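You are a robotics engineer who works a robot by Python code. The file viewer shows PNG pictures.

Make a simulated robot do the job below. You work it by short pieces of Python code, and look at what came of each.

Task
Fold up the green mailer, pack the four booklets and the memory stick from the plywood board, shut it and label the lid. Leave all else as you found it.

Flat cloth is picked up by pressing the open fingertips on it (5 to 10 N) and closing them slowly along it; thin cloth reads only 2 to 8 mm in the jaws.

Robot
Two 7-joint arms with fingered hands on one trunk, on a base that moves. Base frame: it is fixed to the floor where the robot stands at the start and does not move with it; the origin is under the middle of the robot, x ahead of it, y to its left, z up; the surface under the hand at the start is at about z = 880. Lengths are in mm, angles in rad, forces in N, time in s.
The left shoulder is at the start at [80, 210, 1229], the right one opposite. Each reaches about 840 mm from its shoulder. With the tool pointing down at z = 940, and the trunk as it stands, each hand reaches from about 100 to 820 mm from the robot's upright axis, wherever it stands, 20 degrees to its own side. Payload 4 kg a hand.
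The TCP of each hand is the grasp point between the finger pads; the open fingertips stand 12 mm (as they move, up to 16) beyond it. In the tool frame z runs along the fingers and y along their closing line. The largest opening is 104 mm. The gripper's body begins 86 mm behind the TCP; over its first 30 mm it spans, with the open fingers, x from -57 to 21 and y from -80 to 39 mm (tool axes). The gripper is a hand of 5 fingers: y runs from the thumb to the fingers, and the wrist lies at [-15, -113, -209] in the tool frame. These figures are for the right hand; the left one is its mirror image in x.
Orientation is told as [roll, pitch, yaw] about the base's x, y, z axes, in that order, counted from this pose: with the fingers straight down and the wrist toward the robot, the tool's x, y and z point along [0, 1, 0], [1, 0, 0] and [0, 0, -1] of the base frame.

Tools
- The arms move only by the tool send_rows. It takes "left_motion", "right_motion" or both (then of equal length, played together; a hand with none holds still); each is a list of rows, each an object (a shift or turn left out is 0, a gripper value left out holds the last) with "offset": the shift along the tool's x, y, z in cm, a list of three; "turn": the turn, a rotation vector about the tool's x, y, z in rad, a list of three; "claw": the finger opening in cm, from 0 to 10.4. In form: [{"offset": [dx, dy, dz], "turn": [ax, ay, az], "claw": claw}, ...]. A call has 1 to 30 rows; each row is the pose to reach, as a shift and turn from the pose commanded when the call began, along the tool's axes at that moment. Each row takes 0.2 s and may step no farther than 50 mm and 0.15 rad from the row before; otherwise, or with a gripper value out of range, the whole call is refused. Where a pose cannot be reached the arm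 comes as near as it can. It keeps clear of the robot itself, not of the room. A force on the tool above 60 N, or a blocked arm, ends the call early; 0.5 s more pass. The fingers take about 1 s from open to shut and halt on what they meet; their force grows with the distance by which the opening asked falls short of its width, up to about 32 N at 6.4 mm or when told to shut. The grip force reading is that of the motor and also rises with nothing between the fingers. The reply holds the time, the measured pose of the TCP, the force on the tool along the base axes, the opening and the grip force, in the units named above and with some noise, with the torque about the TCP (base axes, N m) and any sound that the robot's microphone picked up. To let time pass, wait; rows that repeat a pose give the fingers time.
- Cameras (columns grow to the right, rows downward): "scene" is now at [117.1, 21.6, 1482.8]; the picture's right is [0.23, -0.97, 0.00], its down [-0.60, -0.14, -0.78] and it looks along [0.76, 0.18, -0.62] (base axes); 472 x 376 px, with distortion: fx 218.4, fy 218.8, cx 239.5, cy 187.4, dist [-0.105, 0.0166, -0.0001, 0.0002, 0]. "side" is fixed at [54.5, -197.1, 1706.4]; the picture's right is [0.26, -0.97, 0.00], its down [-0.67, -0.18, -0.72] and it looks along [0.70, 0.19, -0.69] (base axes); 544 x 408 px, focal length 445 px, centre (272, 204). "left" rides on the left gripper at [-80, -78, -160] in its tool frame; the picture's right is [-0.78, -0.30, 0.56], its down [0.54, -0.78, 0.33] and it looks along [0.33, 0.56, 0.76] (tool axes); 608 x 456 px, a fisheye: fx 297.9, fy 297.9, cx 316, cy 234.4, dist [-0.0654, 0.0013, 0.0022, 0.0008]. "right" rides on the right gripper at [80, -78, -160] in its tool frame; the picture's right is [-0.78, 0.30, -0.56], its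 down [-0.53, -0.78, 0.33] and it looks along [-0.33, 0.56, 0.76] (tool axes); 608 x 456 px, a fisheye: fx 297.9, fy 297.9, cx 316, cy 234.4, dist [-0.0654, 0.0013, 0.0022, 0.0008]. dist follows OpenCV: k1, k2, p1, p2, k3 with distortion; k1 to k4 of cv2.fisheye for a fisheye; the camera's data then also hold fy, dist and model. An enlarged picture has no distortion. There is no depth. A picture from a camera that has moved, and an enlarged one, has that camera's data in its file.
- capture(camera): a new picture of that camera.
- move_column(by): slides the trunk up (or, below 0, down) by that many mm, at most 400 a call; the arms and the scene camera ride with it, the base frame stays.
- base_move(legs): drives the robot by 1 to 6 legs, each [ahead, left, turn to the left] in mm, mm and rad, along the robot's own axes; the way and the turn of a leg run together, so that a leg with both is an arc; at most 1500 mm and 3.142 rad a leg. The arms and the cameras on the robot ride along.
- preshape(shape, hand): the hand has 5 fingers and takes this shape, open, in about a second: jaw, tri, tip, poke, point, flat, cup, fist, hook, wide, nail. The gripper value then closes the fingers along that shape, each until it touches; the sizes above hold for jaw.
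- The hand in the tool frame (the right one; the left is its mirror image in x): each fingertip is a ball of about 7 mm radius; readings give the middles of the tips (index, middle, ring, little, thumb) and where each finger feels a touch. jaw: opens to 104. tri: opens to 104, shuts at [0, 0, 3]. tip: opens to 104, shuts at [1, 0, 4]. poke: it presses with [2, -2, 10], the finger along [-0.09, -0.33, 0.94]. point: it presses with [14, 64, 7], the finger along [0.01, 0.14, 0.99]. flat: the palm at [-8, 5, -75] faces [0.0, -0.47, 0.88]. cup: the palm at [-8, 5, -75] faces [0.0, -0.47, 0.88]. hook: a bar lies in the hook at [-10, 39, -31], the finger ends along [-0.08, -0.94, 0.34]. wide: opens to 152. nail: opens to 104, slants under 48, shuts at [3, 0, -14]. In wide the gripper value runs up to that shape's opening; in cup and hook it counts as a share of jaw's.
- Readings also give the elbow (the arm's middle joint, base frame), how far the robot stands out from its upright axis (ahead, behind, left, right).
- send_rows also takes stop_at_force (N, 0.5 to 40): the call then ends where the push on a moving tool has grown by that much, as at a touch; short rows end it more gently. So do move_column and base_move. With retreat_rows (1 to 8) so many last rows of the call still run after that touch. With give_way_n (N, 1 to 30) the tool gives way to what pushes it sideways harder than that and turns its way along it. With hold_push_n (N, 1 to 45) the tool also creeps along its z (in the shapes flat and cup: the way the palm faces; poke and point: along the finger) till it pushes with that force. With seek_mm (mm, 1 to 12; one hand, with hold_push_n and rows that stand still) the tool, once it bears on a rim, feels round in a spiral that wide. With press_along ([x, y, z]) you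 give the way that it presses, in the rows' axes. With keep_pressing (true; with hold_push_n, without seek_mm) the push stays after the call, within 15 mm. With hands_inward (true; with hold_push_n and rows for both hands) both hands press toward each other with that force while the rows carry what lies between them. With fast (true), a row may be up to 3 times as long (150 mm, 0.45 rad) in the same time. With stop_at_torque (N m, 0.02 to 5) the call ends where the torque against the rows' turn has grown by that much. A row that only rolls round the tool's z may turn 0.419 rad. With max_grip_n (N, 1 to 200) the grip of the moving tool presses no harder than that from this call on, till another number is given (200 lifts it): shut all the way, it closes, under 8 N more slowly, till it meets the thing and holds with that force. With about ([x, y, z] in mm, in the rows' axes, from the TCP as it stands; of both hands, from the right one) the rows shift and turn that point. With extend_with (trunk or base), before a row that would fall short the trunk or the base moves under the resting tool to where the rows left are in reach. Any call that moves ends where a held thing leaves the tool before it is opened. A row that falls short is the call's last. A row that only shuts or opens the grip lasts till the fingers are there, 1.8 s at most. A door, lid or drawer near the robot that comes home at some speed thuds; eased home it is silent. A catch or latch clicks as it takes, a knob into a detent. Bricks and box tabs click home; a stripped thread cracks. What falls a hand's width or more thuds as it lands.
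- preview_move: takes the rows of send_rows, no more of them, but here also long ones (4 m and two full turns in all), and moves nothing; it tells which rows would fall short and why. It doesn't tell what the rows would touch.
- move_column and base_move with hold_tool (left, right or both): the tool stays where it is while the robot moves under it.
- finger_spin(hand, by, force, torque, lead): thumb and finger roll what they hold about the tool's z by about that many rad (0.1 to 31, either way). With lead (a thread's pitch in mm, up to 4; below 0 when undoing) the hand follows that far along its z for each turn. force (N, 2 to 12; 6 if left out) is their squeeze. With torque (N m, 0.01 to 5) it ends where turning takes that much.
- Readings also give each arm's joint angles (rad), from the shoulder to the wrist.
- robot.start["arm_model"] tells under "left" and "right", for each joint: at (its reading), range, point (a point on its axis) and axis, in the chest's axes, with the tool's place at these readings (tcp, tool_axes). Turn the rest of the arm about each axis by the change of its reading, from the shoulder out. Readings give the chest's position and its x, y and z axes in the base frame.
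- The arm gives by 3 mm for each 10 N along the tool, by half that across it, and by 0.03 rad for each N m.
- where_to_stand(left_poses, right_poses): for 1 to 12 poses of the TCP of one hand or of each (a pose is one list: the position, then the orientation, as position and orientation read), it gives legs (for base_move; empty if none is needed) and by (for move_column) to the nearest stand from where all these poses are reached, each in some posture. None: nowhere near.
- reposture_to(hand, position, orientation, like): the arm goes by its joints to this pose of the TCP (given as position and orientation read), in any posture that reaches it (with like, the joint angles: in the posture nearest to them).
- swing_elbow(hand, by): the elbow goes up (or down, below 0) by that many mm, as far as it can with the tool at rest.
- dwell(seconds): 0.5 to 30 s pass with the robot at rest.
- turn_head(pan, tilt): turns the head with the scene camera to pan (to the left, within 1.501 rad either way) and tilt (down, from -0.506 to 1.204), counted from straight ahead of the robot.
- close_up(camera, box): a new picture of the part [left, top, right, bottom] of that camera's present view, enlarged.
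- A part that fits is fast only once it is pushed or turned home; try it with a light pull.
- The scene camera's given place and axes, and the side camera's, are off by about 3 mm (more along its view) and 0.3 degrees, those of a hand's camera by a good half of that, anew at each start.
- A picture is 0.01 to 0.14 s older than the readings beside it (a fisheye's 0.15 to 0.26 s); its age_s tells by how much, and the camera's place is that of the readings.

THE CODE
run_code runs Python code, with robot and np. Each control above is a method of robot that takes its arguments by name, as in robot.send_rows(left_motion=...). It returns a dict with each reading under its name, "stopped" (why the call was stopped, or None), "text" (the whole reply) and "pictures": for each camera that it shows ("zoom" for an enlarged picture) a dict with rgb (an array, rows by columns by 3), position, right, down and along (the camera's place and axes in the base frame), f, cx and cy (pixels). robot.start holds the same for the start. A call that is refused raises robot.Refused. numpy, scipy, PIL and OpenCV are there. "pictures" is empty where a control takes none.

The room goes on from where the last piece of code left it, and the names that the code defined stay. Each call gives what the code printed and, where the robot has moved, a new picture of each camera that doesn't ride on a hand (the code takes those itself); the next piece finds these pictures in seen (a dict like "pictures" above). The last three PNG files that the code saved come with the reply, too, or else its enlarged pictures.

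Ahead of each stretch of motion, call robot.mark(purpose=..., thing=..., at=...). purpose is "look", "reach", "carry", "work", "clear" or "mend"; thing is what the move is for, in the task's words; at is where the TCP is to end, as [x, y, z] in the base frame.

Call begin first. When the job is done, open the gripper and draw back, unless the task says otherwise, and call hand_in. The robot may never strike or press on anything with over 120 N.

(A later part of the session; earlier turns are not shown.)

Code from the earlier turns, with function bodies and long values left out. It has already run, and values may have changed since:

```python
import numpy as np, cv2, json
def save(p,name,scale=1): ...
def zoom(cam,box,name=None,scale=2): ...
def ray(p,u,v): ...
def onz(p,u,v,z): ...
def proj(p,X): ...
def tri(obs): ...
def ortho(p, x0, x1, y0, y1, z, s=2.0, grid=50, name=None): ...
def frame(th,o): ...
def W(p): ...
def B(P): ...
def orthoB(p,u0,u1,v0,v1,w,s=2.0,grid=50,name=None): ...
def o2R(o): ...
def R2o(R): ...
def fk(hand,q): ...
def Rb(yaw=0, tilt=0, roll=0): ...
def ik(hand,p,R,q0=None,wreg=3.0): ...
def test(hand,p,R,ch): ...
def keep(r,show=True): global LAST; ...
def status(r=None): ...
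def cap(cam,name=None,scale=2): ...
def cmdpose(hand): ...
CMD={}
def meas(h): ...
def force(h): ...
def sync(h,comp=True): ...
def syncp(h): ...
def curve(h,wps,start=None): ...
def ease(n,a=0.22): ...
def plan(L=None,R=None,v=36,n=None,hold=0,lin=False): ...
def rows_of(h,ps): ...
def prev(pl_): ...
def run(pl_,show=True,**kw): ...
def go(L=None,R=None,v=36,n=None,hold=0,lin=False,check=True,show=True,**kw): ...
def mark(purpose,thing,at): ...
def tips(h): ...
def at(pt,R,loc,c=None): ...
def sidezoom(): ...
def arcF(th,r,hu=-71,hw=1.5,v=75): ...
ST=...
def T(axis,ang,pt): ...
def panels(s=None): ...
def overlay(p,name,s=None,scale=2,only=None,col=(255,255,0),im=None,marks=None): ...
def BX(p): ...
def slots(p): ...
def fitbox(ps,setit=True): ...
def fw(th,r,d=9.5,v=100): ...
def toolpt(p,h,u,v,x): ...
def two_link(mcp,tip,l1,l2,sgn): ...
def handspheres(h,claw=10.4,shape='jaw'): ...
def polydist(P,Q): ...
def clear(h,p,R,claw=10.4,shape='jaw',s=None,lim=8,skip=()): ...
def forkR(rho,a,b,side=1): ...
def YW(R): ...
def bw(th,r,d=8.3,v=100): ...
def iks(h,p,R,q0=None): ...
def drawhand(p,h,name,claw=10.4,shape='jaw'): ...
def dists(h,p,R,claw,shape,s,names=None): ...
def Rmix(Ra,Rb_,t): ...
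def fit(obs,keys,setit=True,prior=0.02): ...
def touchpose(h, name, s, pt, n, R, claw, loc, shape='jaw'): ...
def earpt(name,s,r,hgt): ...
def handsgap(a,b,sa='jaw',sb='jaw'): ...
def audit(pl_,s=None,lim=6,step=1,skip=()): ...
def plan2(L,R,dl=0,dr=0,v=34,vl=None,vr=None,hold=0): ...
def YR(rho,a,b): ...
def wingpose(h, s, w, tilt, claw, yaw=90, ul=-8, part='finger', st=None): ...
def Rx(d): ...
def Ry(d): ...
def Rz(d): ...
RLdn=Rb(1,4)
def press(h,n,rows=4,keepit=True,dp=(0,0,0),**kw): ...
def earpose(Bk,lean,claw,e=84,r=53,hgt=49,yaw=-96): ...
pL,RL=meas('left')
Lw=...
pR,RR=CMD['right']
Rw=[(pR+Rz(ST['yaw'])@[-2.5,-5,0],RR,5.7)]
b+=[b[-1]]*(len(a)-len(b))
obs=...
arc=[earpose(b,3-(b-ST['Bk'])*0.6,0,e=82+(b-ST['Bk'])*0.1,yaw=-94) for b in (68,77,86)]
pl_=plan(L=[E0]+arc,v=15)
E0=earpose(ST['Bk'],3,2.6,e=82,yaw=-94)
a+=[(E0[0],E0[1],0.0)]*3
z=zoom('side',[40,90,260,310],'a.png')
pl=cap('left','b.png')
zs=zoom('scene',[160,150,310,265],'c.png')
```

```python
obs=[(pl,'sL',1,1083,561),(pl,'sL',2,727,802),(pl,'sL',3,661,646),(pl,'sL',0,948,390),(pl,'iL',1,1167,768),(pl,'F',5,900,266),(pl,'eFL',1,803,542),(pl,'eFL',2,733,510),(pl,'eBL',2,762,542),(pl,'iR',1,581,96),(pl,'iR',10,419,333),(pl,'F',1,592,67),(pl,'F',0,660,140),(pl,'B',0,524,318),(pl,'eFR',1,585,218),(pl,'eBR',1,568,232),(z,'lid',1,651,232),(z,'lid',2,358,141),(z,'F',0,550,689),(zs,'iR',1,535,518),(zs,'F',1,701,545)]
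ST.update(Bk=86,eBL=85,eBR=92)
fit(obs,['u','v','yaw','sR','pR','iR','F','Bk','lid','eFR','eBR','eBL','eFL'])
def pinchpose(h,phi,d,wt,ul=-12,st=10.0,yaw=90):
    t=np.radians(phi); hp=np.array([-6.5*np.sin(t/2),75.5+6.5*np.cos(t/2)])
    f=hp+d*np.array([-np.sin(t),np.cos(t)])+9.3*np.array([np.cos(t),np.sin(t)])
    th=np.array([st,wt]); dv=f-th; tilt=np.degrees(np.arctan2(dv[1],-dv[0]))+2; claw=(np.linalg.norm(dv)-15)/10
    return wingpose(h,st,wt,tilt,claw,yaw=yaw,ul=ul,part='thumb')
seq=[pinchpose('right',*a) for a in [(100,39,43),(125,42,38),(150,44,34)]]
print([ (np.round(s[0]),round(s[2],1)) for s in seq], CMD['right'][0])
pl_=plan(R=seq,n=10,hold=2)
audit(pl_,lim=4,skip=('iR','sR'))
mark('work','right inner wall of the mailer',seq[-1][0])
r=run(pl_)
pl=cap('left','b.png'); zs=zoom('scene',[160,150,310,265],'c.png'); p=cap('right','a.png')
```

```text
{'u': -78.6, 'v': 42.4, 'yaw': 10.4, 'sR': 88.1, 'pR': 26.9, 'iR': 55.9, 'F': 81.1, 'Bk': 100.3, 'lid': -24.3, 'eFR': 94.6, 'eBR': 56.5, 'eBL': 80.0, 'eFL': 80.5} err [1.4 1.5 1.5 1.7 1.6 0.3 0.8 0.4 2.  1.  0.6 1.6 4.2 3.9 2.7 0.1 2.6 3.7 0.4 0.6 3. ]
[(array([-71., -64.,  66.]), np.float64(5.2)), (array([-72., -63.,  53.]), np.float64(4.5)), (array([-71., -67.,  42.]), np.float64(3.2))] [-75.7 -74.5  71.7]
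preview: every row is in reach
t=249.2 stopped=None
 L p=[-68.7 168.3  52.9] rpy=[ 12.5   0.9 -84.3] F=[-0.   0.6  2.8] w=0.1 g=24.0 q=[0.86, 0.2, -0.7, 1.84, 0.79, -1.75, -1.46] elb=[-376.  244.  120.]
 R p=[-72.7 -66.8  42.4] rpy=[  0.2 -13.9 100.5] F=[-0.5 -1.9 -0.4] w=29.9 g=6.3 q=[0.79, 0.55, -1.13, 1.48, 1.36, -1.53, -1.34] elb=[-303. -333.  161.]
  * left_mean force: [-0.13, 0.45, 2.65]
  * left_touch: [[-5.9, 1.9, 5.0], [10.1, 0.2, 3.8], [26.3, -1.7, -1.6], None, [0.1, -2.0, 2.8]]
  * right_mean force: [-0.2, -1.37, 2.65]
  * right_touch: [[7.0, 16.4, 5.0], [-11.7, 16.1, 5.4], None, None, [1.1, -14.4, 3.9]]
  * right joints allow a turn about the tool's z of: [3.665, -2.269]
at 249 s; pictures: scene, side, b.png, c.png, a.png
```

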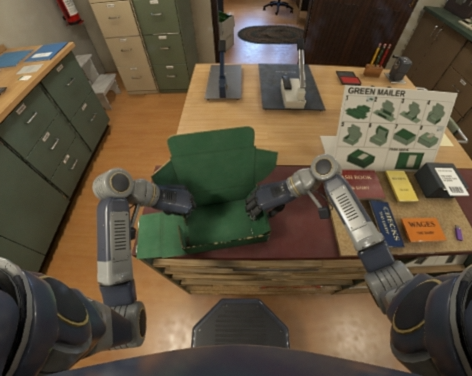

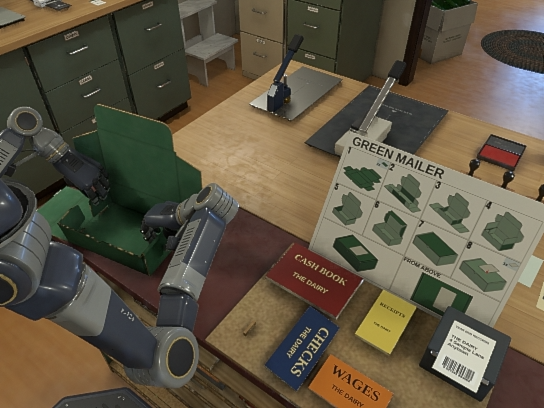

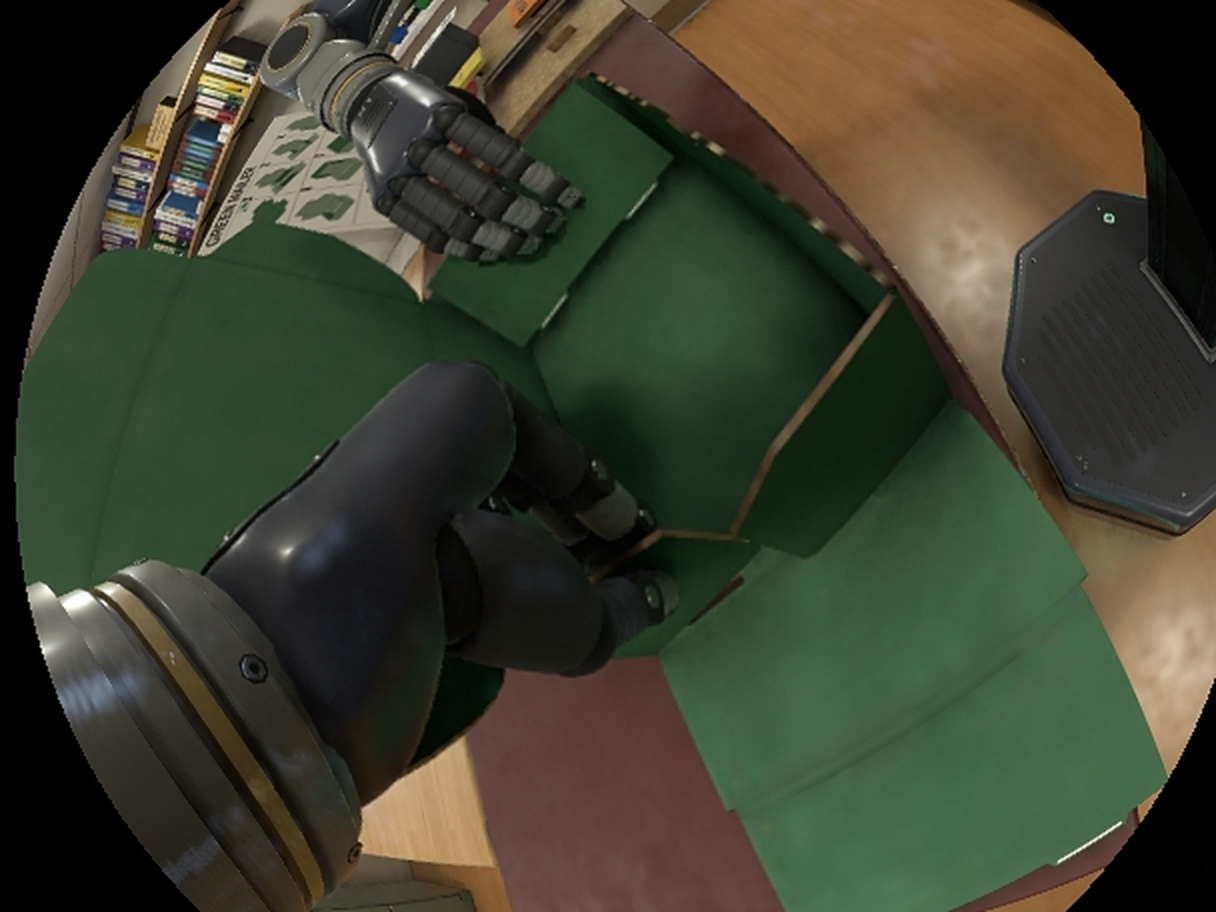

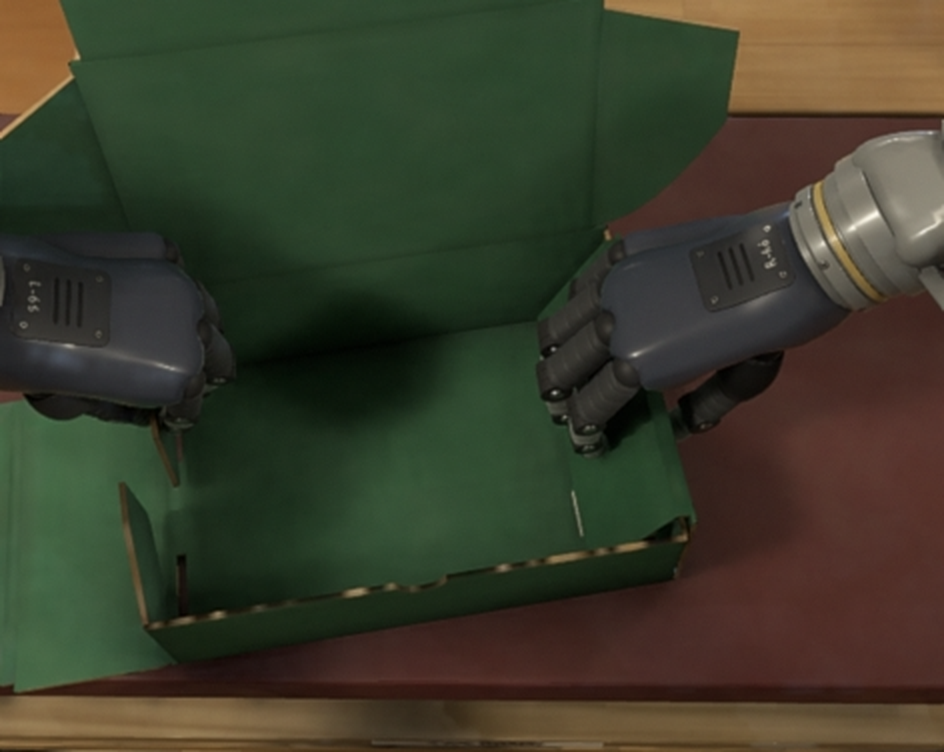

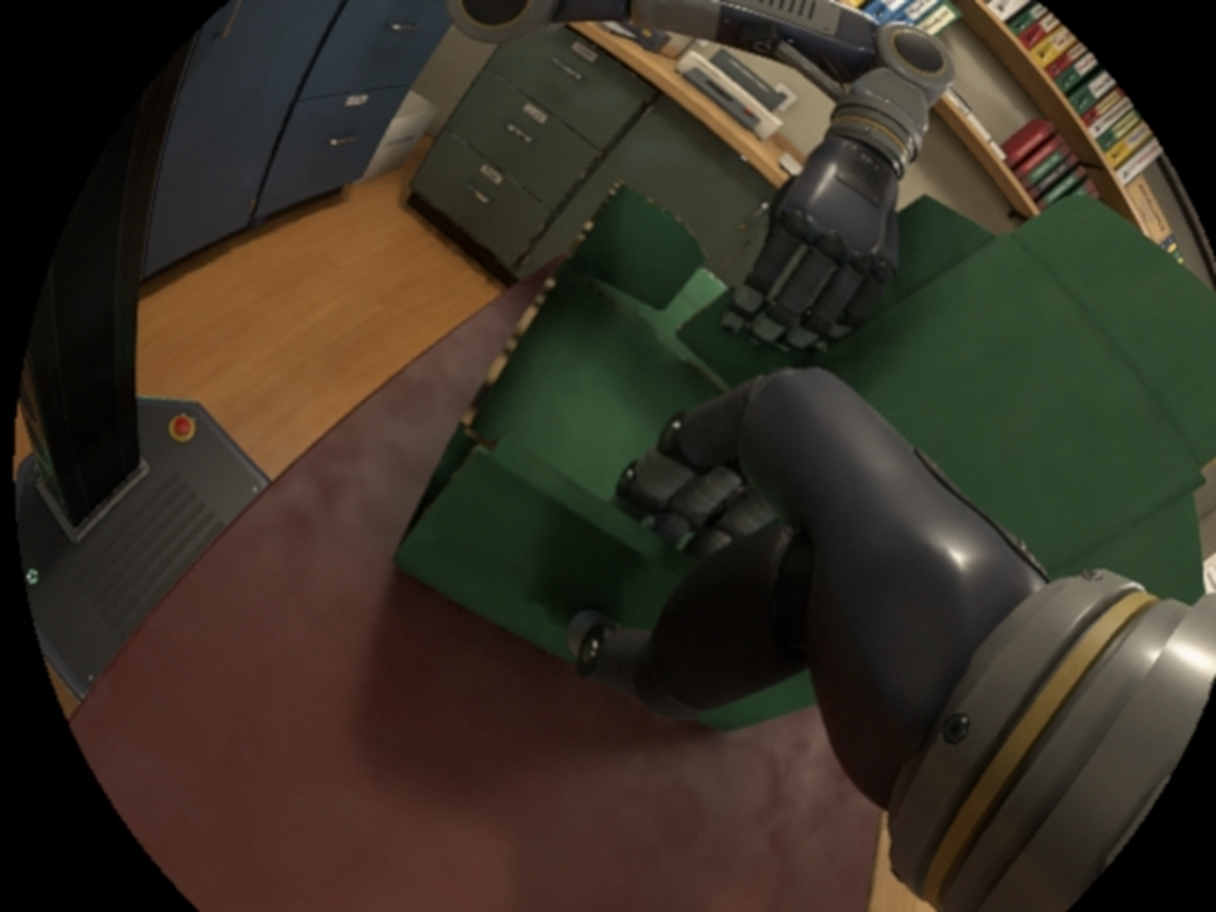

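```python
ST.update(Bk=86,lid=-2,eBR=90,eFR=90)
pR,RR=meas('right'); tc=pR+RR@np.array([0,-14.4,3.9])
Rn=Rz(10.5)@Rb(90,1)
P1=at(tc+[0,0,-1],Rn,(0,-4.6,3),0.8)
print(P1[0],tc)
a=plan(R=[P1],n=6)['right']; a+=[(P1[0],P1[1],0.0)]*3
mark('work','right inner wall of the mailer',P1[0])
r=run({'right':a})
print(r['text'])
pl=cap('left','b.png'); zl=zoom('left',[200,20,380,200],'a.png'); zs=zoom('scene',[160,150,310,265],'c.png')
```

```text
[-71.2 -75.1  37.2] [-70.3 -79.6  35.1]
t=251.8 stopped=None
 L p=[-69.3 168.5  52.9] rpy=[ 12.4   0.9 -84.3] F=[-1.1 -0.1  1.6] w=0.1 g=23.8 q=[0.86, 0.2, -0.7, 1.84, 0.79, -1.75, -1.46] elb=[-376.  244.  120.]
 R p=[-72.4 -74.   41. ] rpy=[ -0.3  -1.4 100.8] F=[0.8 4.  5.5] w=19.4 g=20.6 q=[0.74, 0.6, -1.19, 1.57, 1.19, -1.53, -1.18] elb=[-286. -340.  167.]
  * left_mean force: [-1.25, -0.3, 2.48]
  * left_touch: [[-7.1, 1.0, 5.2], [10.1, -0.5, 4.2], [26.4, -1.8, -1.1], [40.6, -3.3, -10.3], [1.0, -2.7, 3.6]]
  * right_mean force: [2.37, 3.16, 5.0]
  * right_touch: [[5.8, 11.2, 4.1], [-10.9, 10.9, 3.8], [-26.9, 10.3, 1.3], None, [1.1, -8.4, 1.8]]
  * right joints allow a turn about the tool's z of: [3.665, -2.443]
time_s: 251.8
left_position: [742.7, 450.1, 932.9]
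left_orientation: [0.216, 0.015, -1.838]
left_wrist_force: [-1.1, 0.3, 1.6]
left_mean force: [-1.25, -0.3, 2.48]
left_moment: [-0.01, -0.07, -0.05]
left_width: 0.1
left_gripper_force: 23.8
left_shape: jaw
left_fingertips: [[-5.6, 6.4, 5.4], [11.3, 5.3, 3.7], [27.4, 4.0, -1.6], [42.4, 1.0, -12.7], [-0.4, -6.5, 2.8]]
left_touch: [[-7.1, 1.0, 5.2], [10.1, -0.5, 4.2], [26.4, -1.8, -1.1], [40.6, -3.3, -10.3], [1.0, -2.7, 3.6]]
left_joint angles: [0.859, 0.202, -0.698, 1.841, 0.789, -1.749, -1.464]
left_elbow: [483.9, 630.7, 1000.4]
right_position: [652.9, 224.9, 921.0]
right_orientation: [-0.005, -0.025, 1.392]
right_wrist_force: [2.2, 3.4, 5.5]
right_mean force: [2.37, 3.16, 5.0]
right_moment: [0.17, -0.02, 0.1]
right_width: 19.4
right_gripper_force: 20.6
right_shape: jaw
right_fingertips: [[5.4, 15.2, 2.9], [-11.3, 15.6, 1.9], [-26.9, 14.9, -0.1], [-42.4, 15.3, -12.5], [0.3, -12.6, 0.8]]
right_touch: [[5.8, 11.2, 4.1], [-10.9, 10.9, 3.8], [-26.9, 10.3, 1.3], -, [1.1, -8.4, 1.8]]
right_joint angles: [0.737, 0.602, -1.192, 1.569, 1.194, -1.531, -1.183]
right_elbow: [357.9, 53.0, 1047.1]
right joints allow a turn about the tool's z of: [3.665, -2.443]
trunk travel left (down, up): [-675.0, 165.0]
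robot x, y, heading: [303.9, 431.8, -0.363]
stands out: [489.0, 270.0, 330.0, 407.0]
chest position: [304.1, 430.7, 1298.6]
chest axes: [[0.9352, -0.3542, -0.0014], [0.3542, 0.9352, -0.0004], [0.0014, -0.0001, 1.0]]
head pan, tilt: [0.002, 0.979]
at 252 s; pictures: scene, side, b.png, a.png, c.png
```

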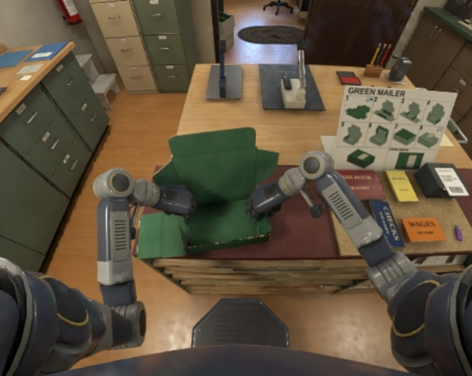

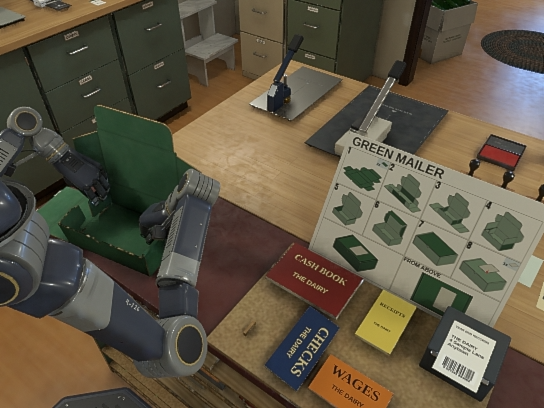

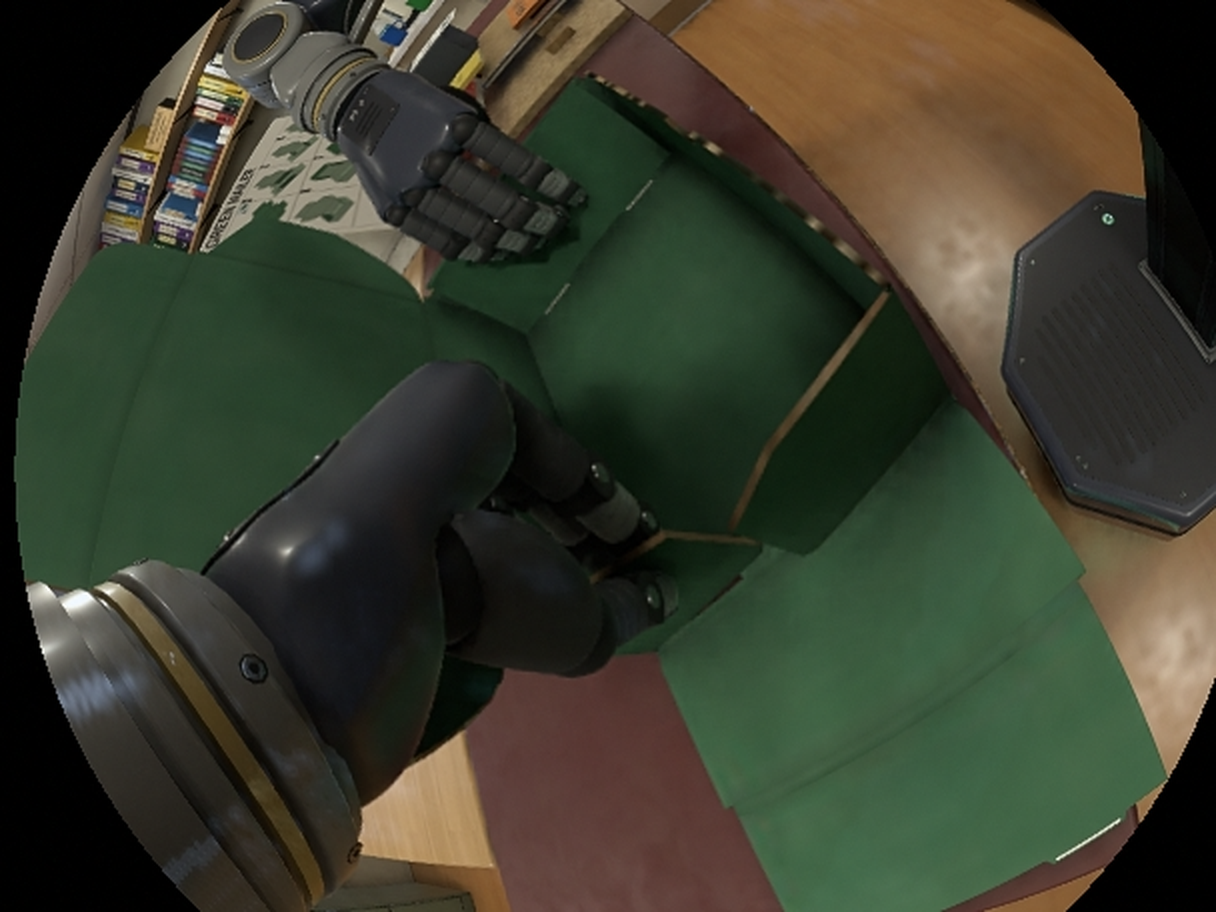

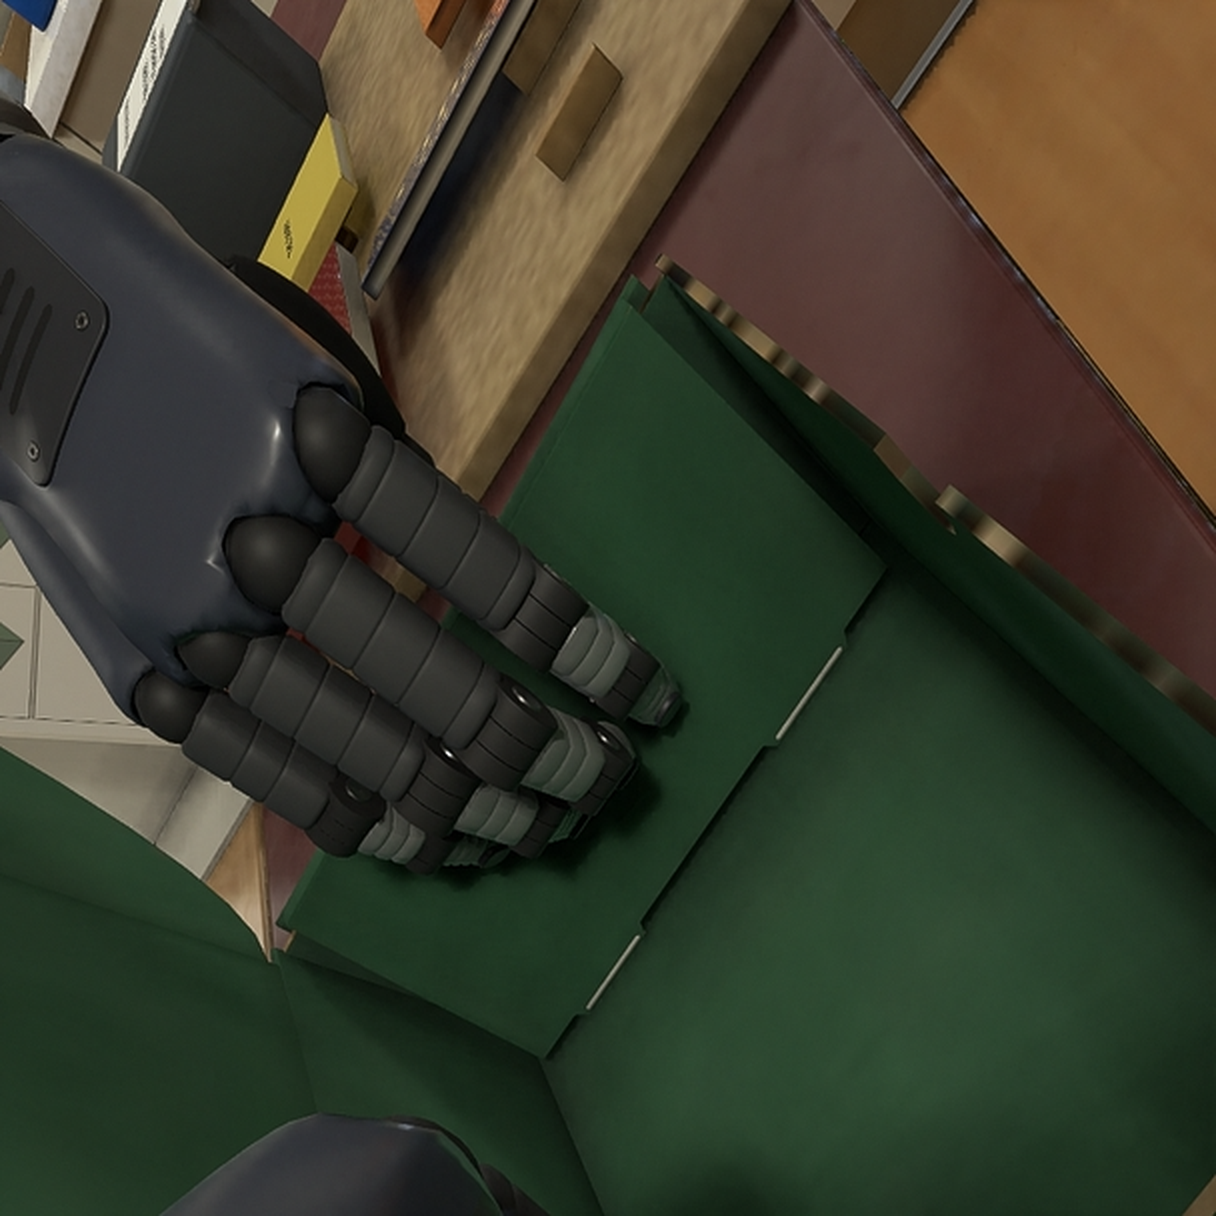

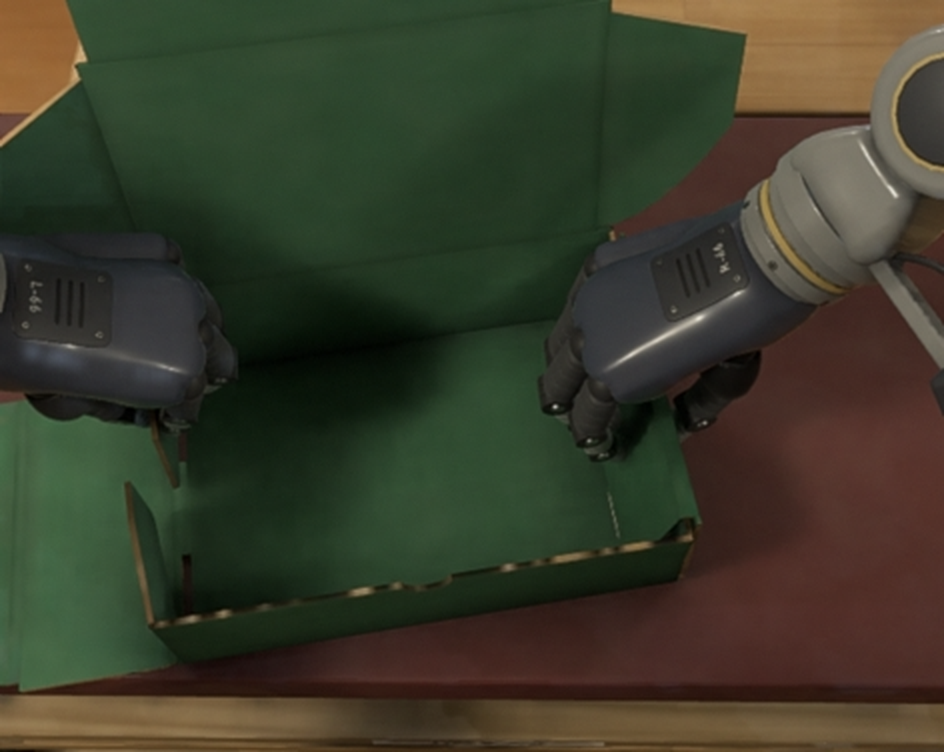

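```python
pR,RR=meas('right'); tc=pR+RR@np.array([0,-8.4,1.8])
Rn=Rz(10.5)@Rb(90,9)
P2=at(tc+[0,0,0.5],Rn,(0,-4.2,2),0.0)
print(P2[0])
mark('work','right inner wall of the mailer',P2[0])
r=go(R=[P2],n=4,hold=2,max_grip_n=200)
print([l for l in r['text'].split('\n') if 'sound' in l or 'click' in l or 'heard' in l])
zl=zoom('left',[200,20,380,200],'a.png'); zs=zoom('scene',[160,150,310,265],'c.png')
```

```text
[-71.5 -78.4  42.1]
preview: every row is in reach
t=253.7 stopped=None
 L p=[-68.5 168.2  53. ] rpy=[ 12.5   0.8 -84.3] F=[ 0.4 -0.7  2. ] w=0.1 g=24.0 q=[0.86, 0.2, -0.7, 1.84, 0.79, -1.75, -1.46] elb=[-376.  244.  120.]
 R p=[-74.3 -79.   42.2] rpy=[ -0.1  -8.8 100.8] F=[-0.6  0.6  0.6] w=10.4 g=32.5 q=[0.8, 0.56, -1.15, 1.53, 1.29, -1.55, -1.3] elb=[-298. -339.  160.]
  * left_mean force: [0.47, -0.44, 2.44]
  * left_touch: [[-7.1, 1.2, 4.8], [9.9, -0.2, 4.1], [26.6, -0.5, 0.3], [40.8, -1.4, -10.3], [0.4, -1.7, 3.1]]
  * right_mean force: [-0.2, 0.82, -0.05]
  * right_touch: [[5.4, 7.4, 2.0], [-11.0, 6.1, 1.3], [-26.6, 7.3, -1.0], [-43.1, 8.2, -12.4], [0.7, -1.5, 0.7]]
  * right joints allow a turn about the tool's z of: [3.665, -2.269]
[]
at 254 s; pictures: scene, side, a.png, c.png
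```

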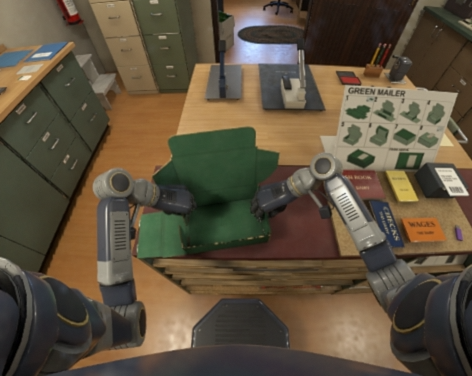

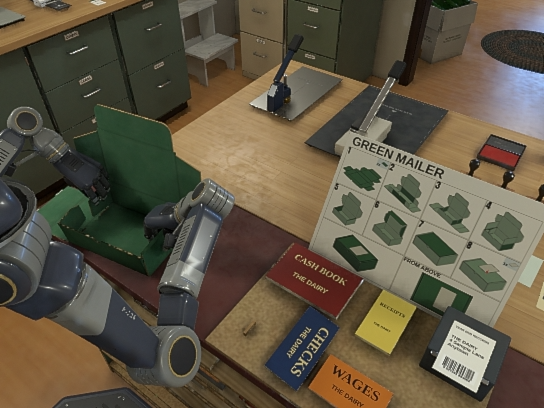

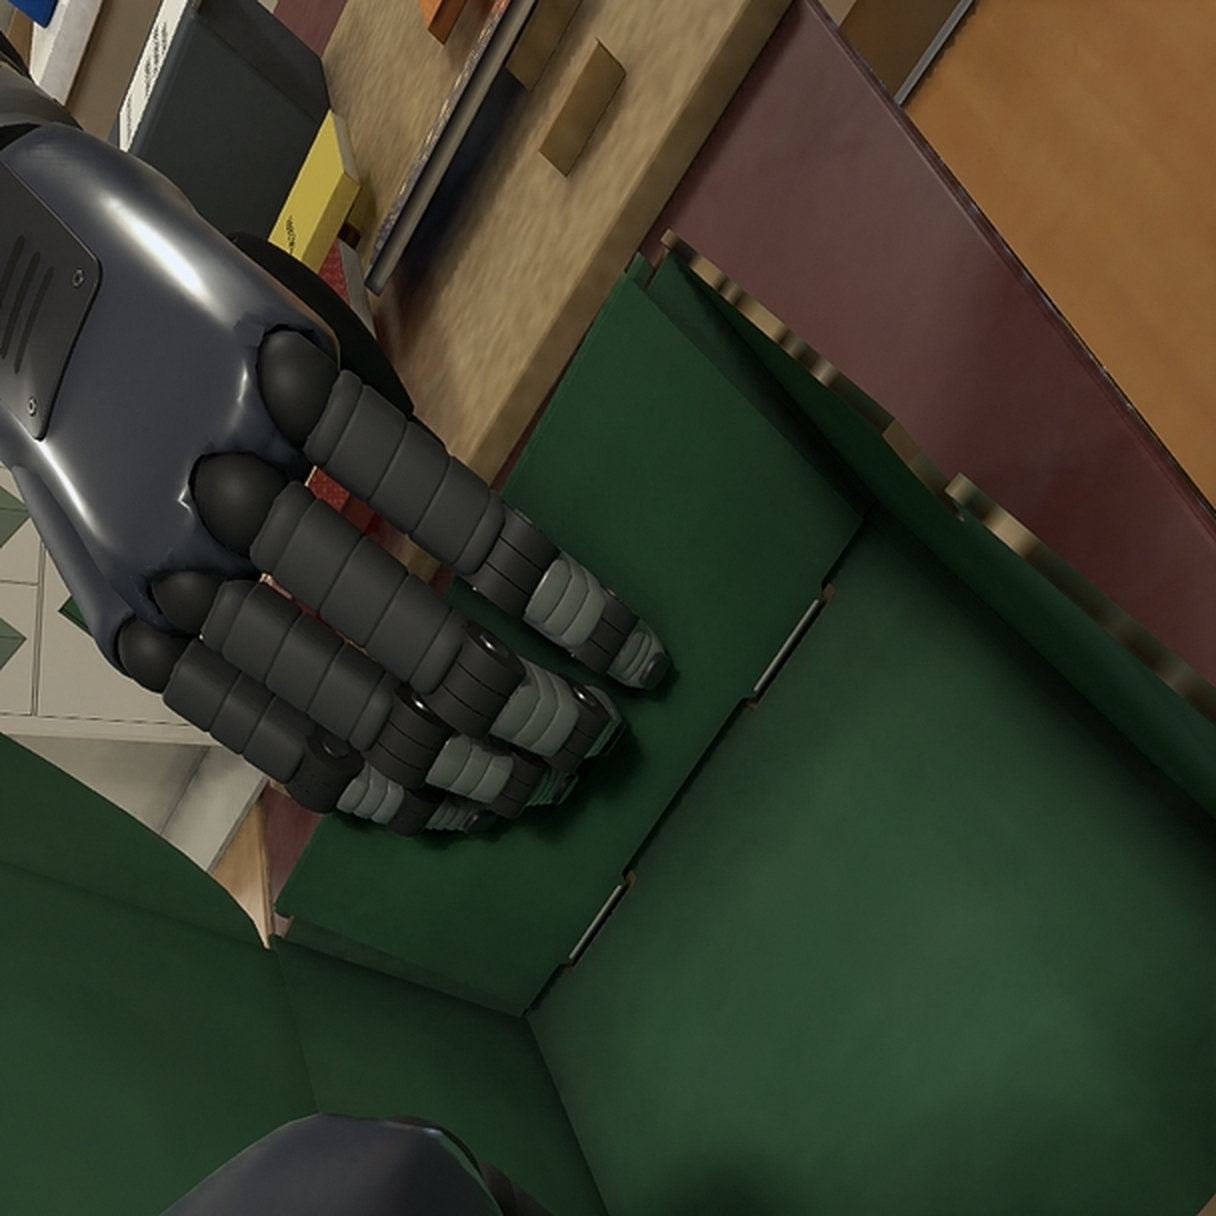

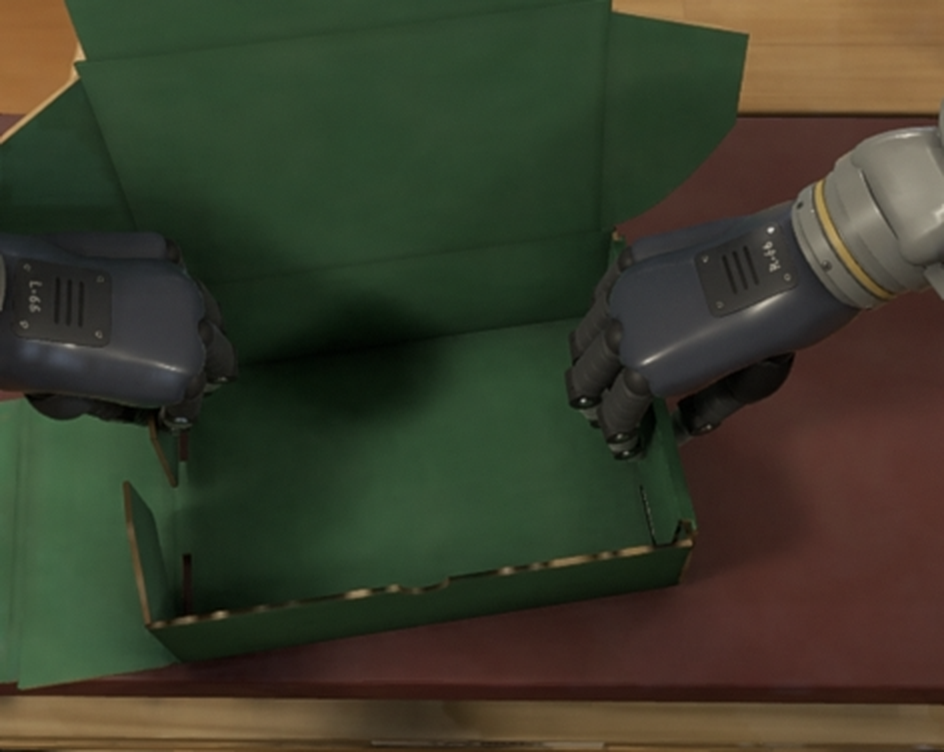

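```python
pR,RR=CMD['right']
P3=(pR+[0,0,-1],Rz(10.5)@Rb(90,-8),0.0)
pl_=plan(R=[P3],n=5,hold=3)
prev(pl_)
mark('work','right inner wall of the mailer',P3[0]+[0,0,-3])
r=run(pl_,hold_push_n=16,press_along=(RR.T@np.array([0,0,-1.])).tolist())
print([l for l in r['text'].split('\n') if 'sound' in l or 'click' in l or 'heard' in l])
zl=zoom('left',[200,20,380,200],'a.png'); zs=zoom('scene',[160,150,310,265],'c.png')
```

```text
preview: every row is in reach
t=255.6 stopped=None
 L p=[-69.  168.1  52.7] rpy=[ 12.5   0.9 -84.4] F=[ 1.7 -0.3  0.9] w=0.1 g=24.3 q=[0.86, 0.21, -0.7, 1.84, 0.79, -1.75, -1.46] elb=[-376.  245.  125.]
 R p=[-71.6 -77.   39. ] rpy=[ -0.3   7.3 100.3] F=[-1.4 -0.1 16.6] w=9.9 g=32.6 q=[0.67, 0.64, -1.22, 1.61, 1.08, -1.56, -1.06] elb=[-271. -339.  175.]
  * left_mean force: [0.9, -1.3, 2.06]
  * left_touch: [[-5.8, 1.3, 5.3], [9.5, -0.3, 3.4], [26.7, -1.3, 1.0], [40.4, -2.1, -9.6], [-0.4, -2.7, 2.6]]
  * right_mean force: [-0.34, -0.26, 17.31]
  * right_touch: [[8.2, 5.7, 2.9], [-11.2, 5.9, 1.9], [-27.0, 5.3, 0.1], None, [2.0, -3.9, 1.2]]
  * right joints allow a turn about the tool's z of: [3.665, -2.443]
[]
at 256 s; pictures: scene, side, a.png, c.png
```

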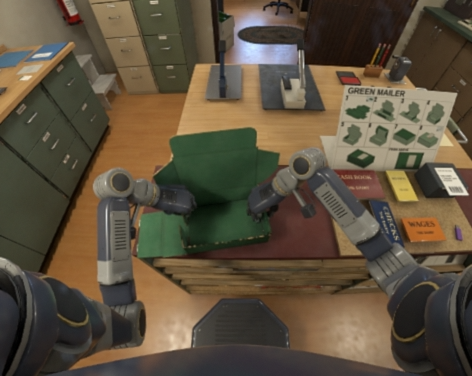

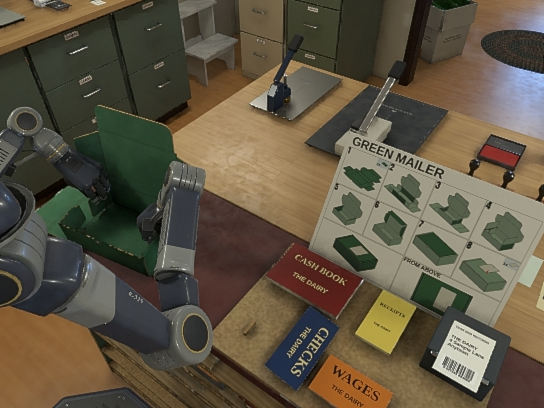

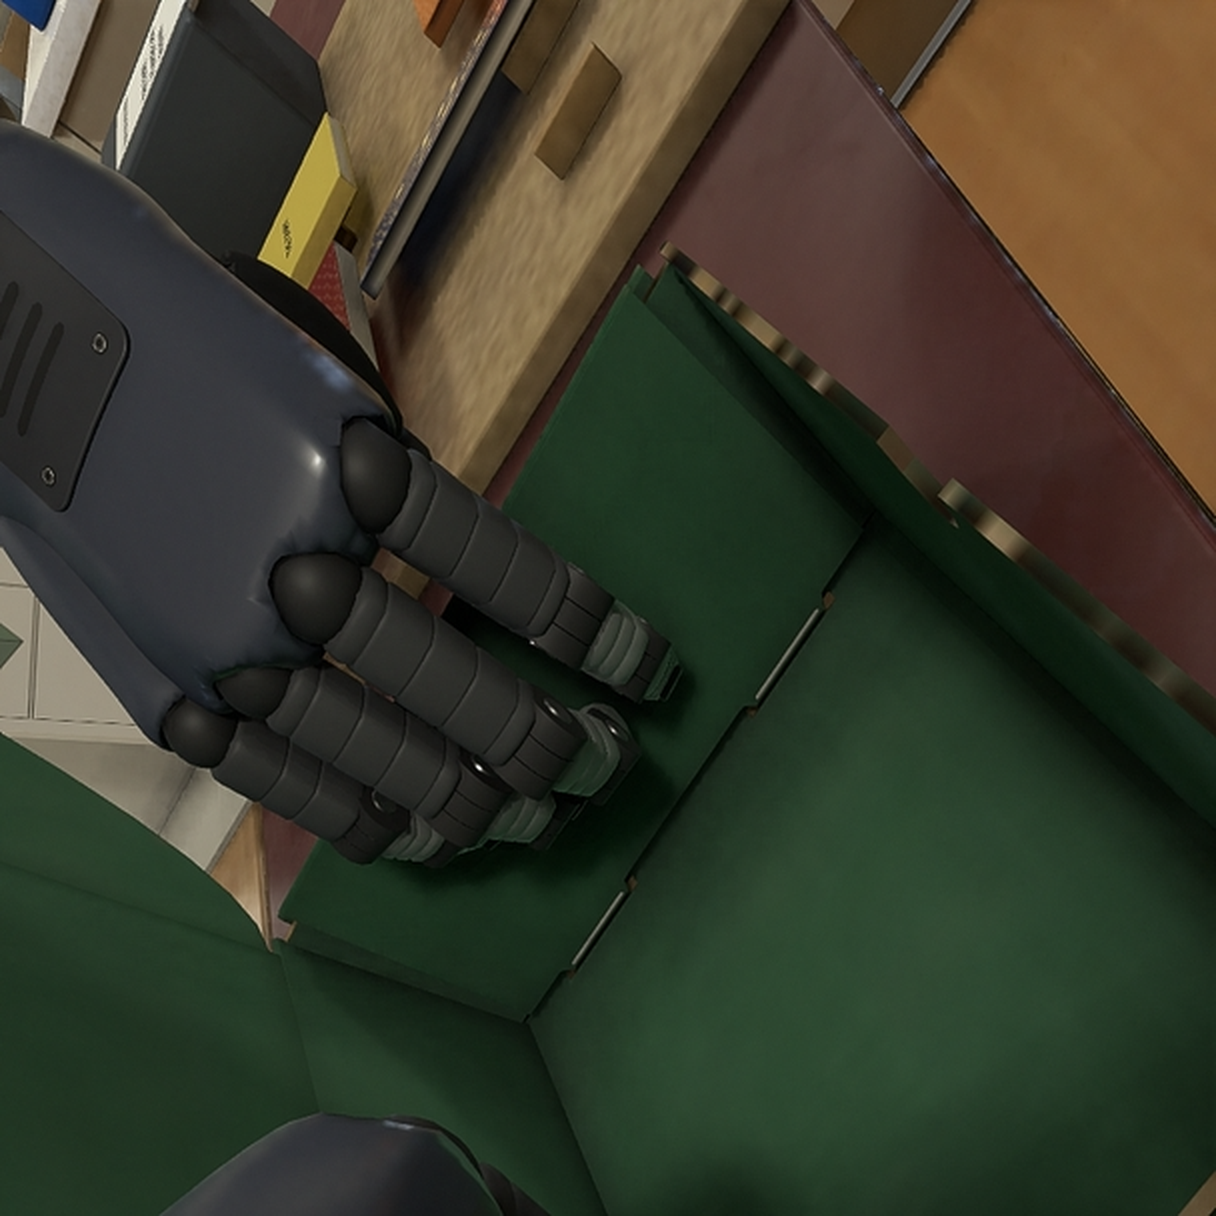

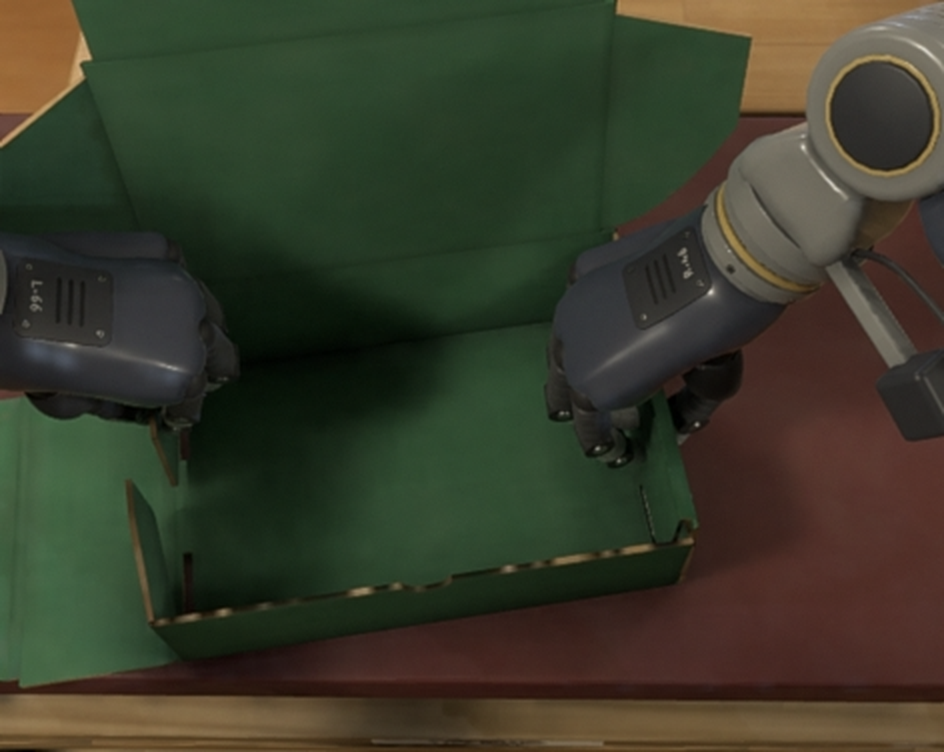

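```python
print(r['text'])
z1=zoom('left',[262,80,352,170],'a.png'); z2=zoom('left',[270,25,340,95],'b.png'); z3=zoom('right',[190,180,300,290],'c.png')
```

```text
time_s: 255.6
left_position: [742.8, 449.7, 932.7]
left_orientation: [0.218, 0.015, -1.84]
left_wrist_force: [1.5, -0.9, 0.9]
left_mean force: [0.9, -1.3, 2.06]
left_moment: [-0.02, -0.11, -0.07]
left_width: 0.1
left_gripper_force: 24.3
left_shape: jaw
left_fingertips: [[-5.9, 4.4, 5.1], [11.4, 6.7, 3.7], [26.6, 3.6, 0.4], [42.0, 1.8, -11.7], [0.0, -6.6, 3.2]]
left_touch: [[-5.8, 1.3, 5.3], [9.5, -0.3, 3.4], [26.7, -1.3, 1.0], [40.4, -2.1, -9.6], [-0.4, -2.7, 2.6]]
left_joint angles: [0.857, 0.206, -0.698, 1.838, 0.791, -1.747, -1.464]
left_elbow: [483.6, 631.5, 1005.1]
right_position: [652.6, 221.8, 919.0]
right_orientation: [-0.006, 0.127, 1.384]
right_wrist_force: [-1.3, 0.4, 16.6]
right_mean force: [-0.34, -0.26, 17.31]
right_moment: [0.17, -0.02, 0.02]
right_width: 9.9
right_gripper_force: 32.6
right_shape: jaw
right_fingertips: [[8.5, 9.5, 3.5], [-10.6, 9.6, 1.7], [-27.3, 10.8, -0.6], [-41.7, 9.7, -12.7], [1.4, -7.2, 0.9]]
right_touch: [[8.2, 5.7, 2.9], [-11.2, 5.9, 1.9], [-27.0, 5.3, 0.1], -, [2.0, -3.9, 1.2]]
right_joint angles: [0.674, 0.642, -1.22, 1.606, 1.075, -1.557, -1.065]
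right_elbow: [372.6, 48.4, 1055.1]
right joints allow a turn about the tool's z of: [3.665, -2.443]
trunk travel left (down, up): [-675.0, 165.0]
robot x, y, heading: [303.9, 431.7, -0.363]
stands out: [483.0, 270.0, 329.0, 407.0]
chest position: [302.4, 430.8, 1299.3]
chest axes: [[0.9352, -0.3542, -0.0007], [0.3542, 0.9352, 0.0], [0.0007, -0.0003, 1.0]]
head pan, tilt: [0.002, 0.979]
at 256 s; pictures: a.png, b.png, c.png
```

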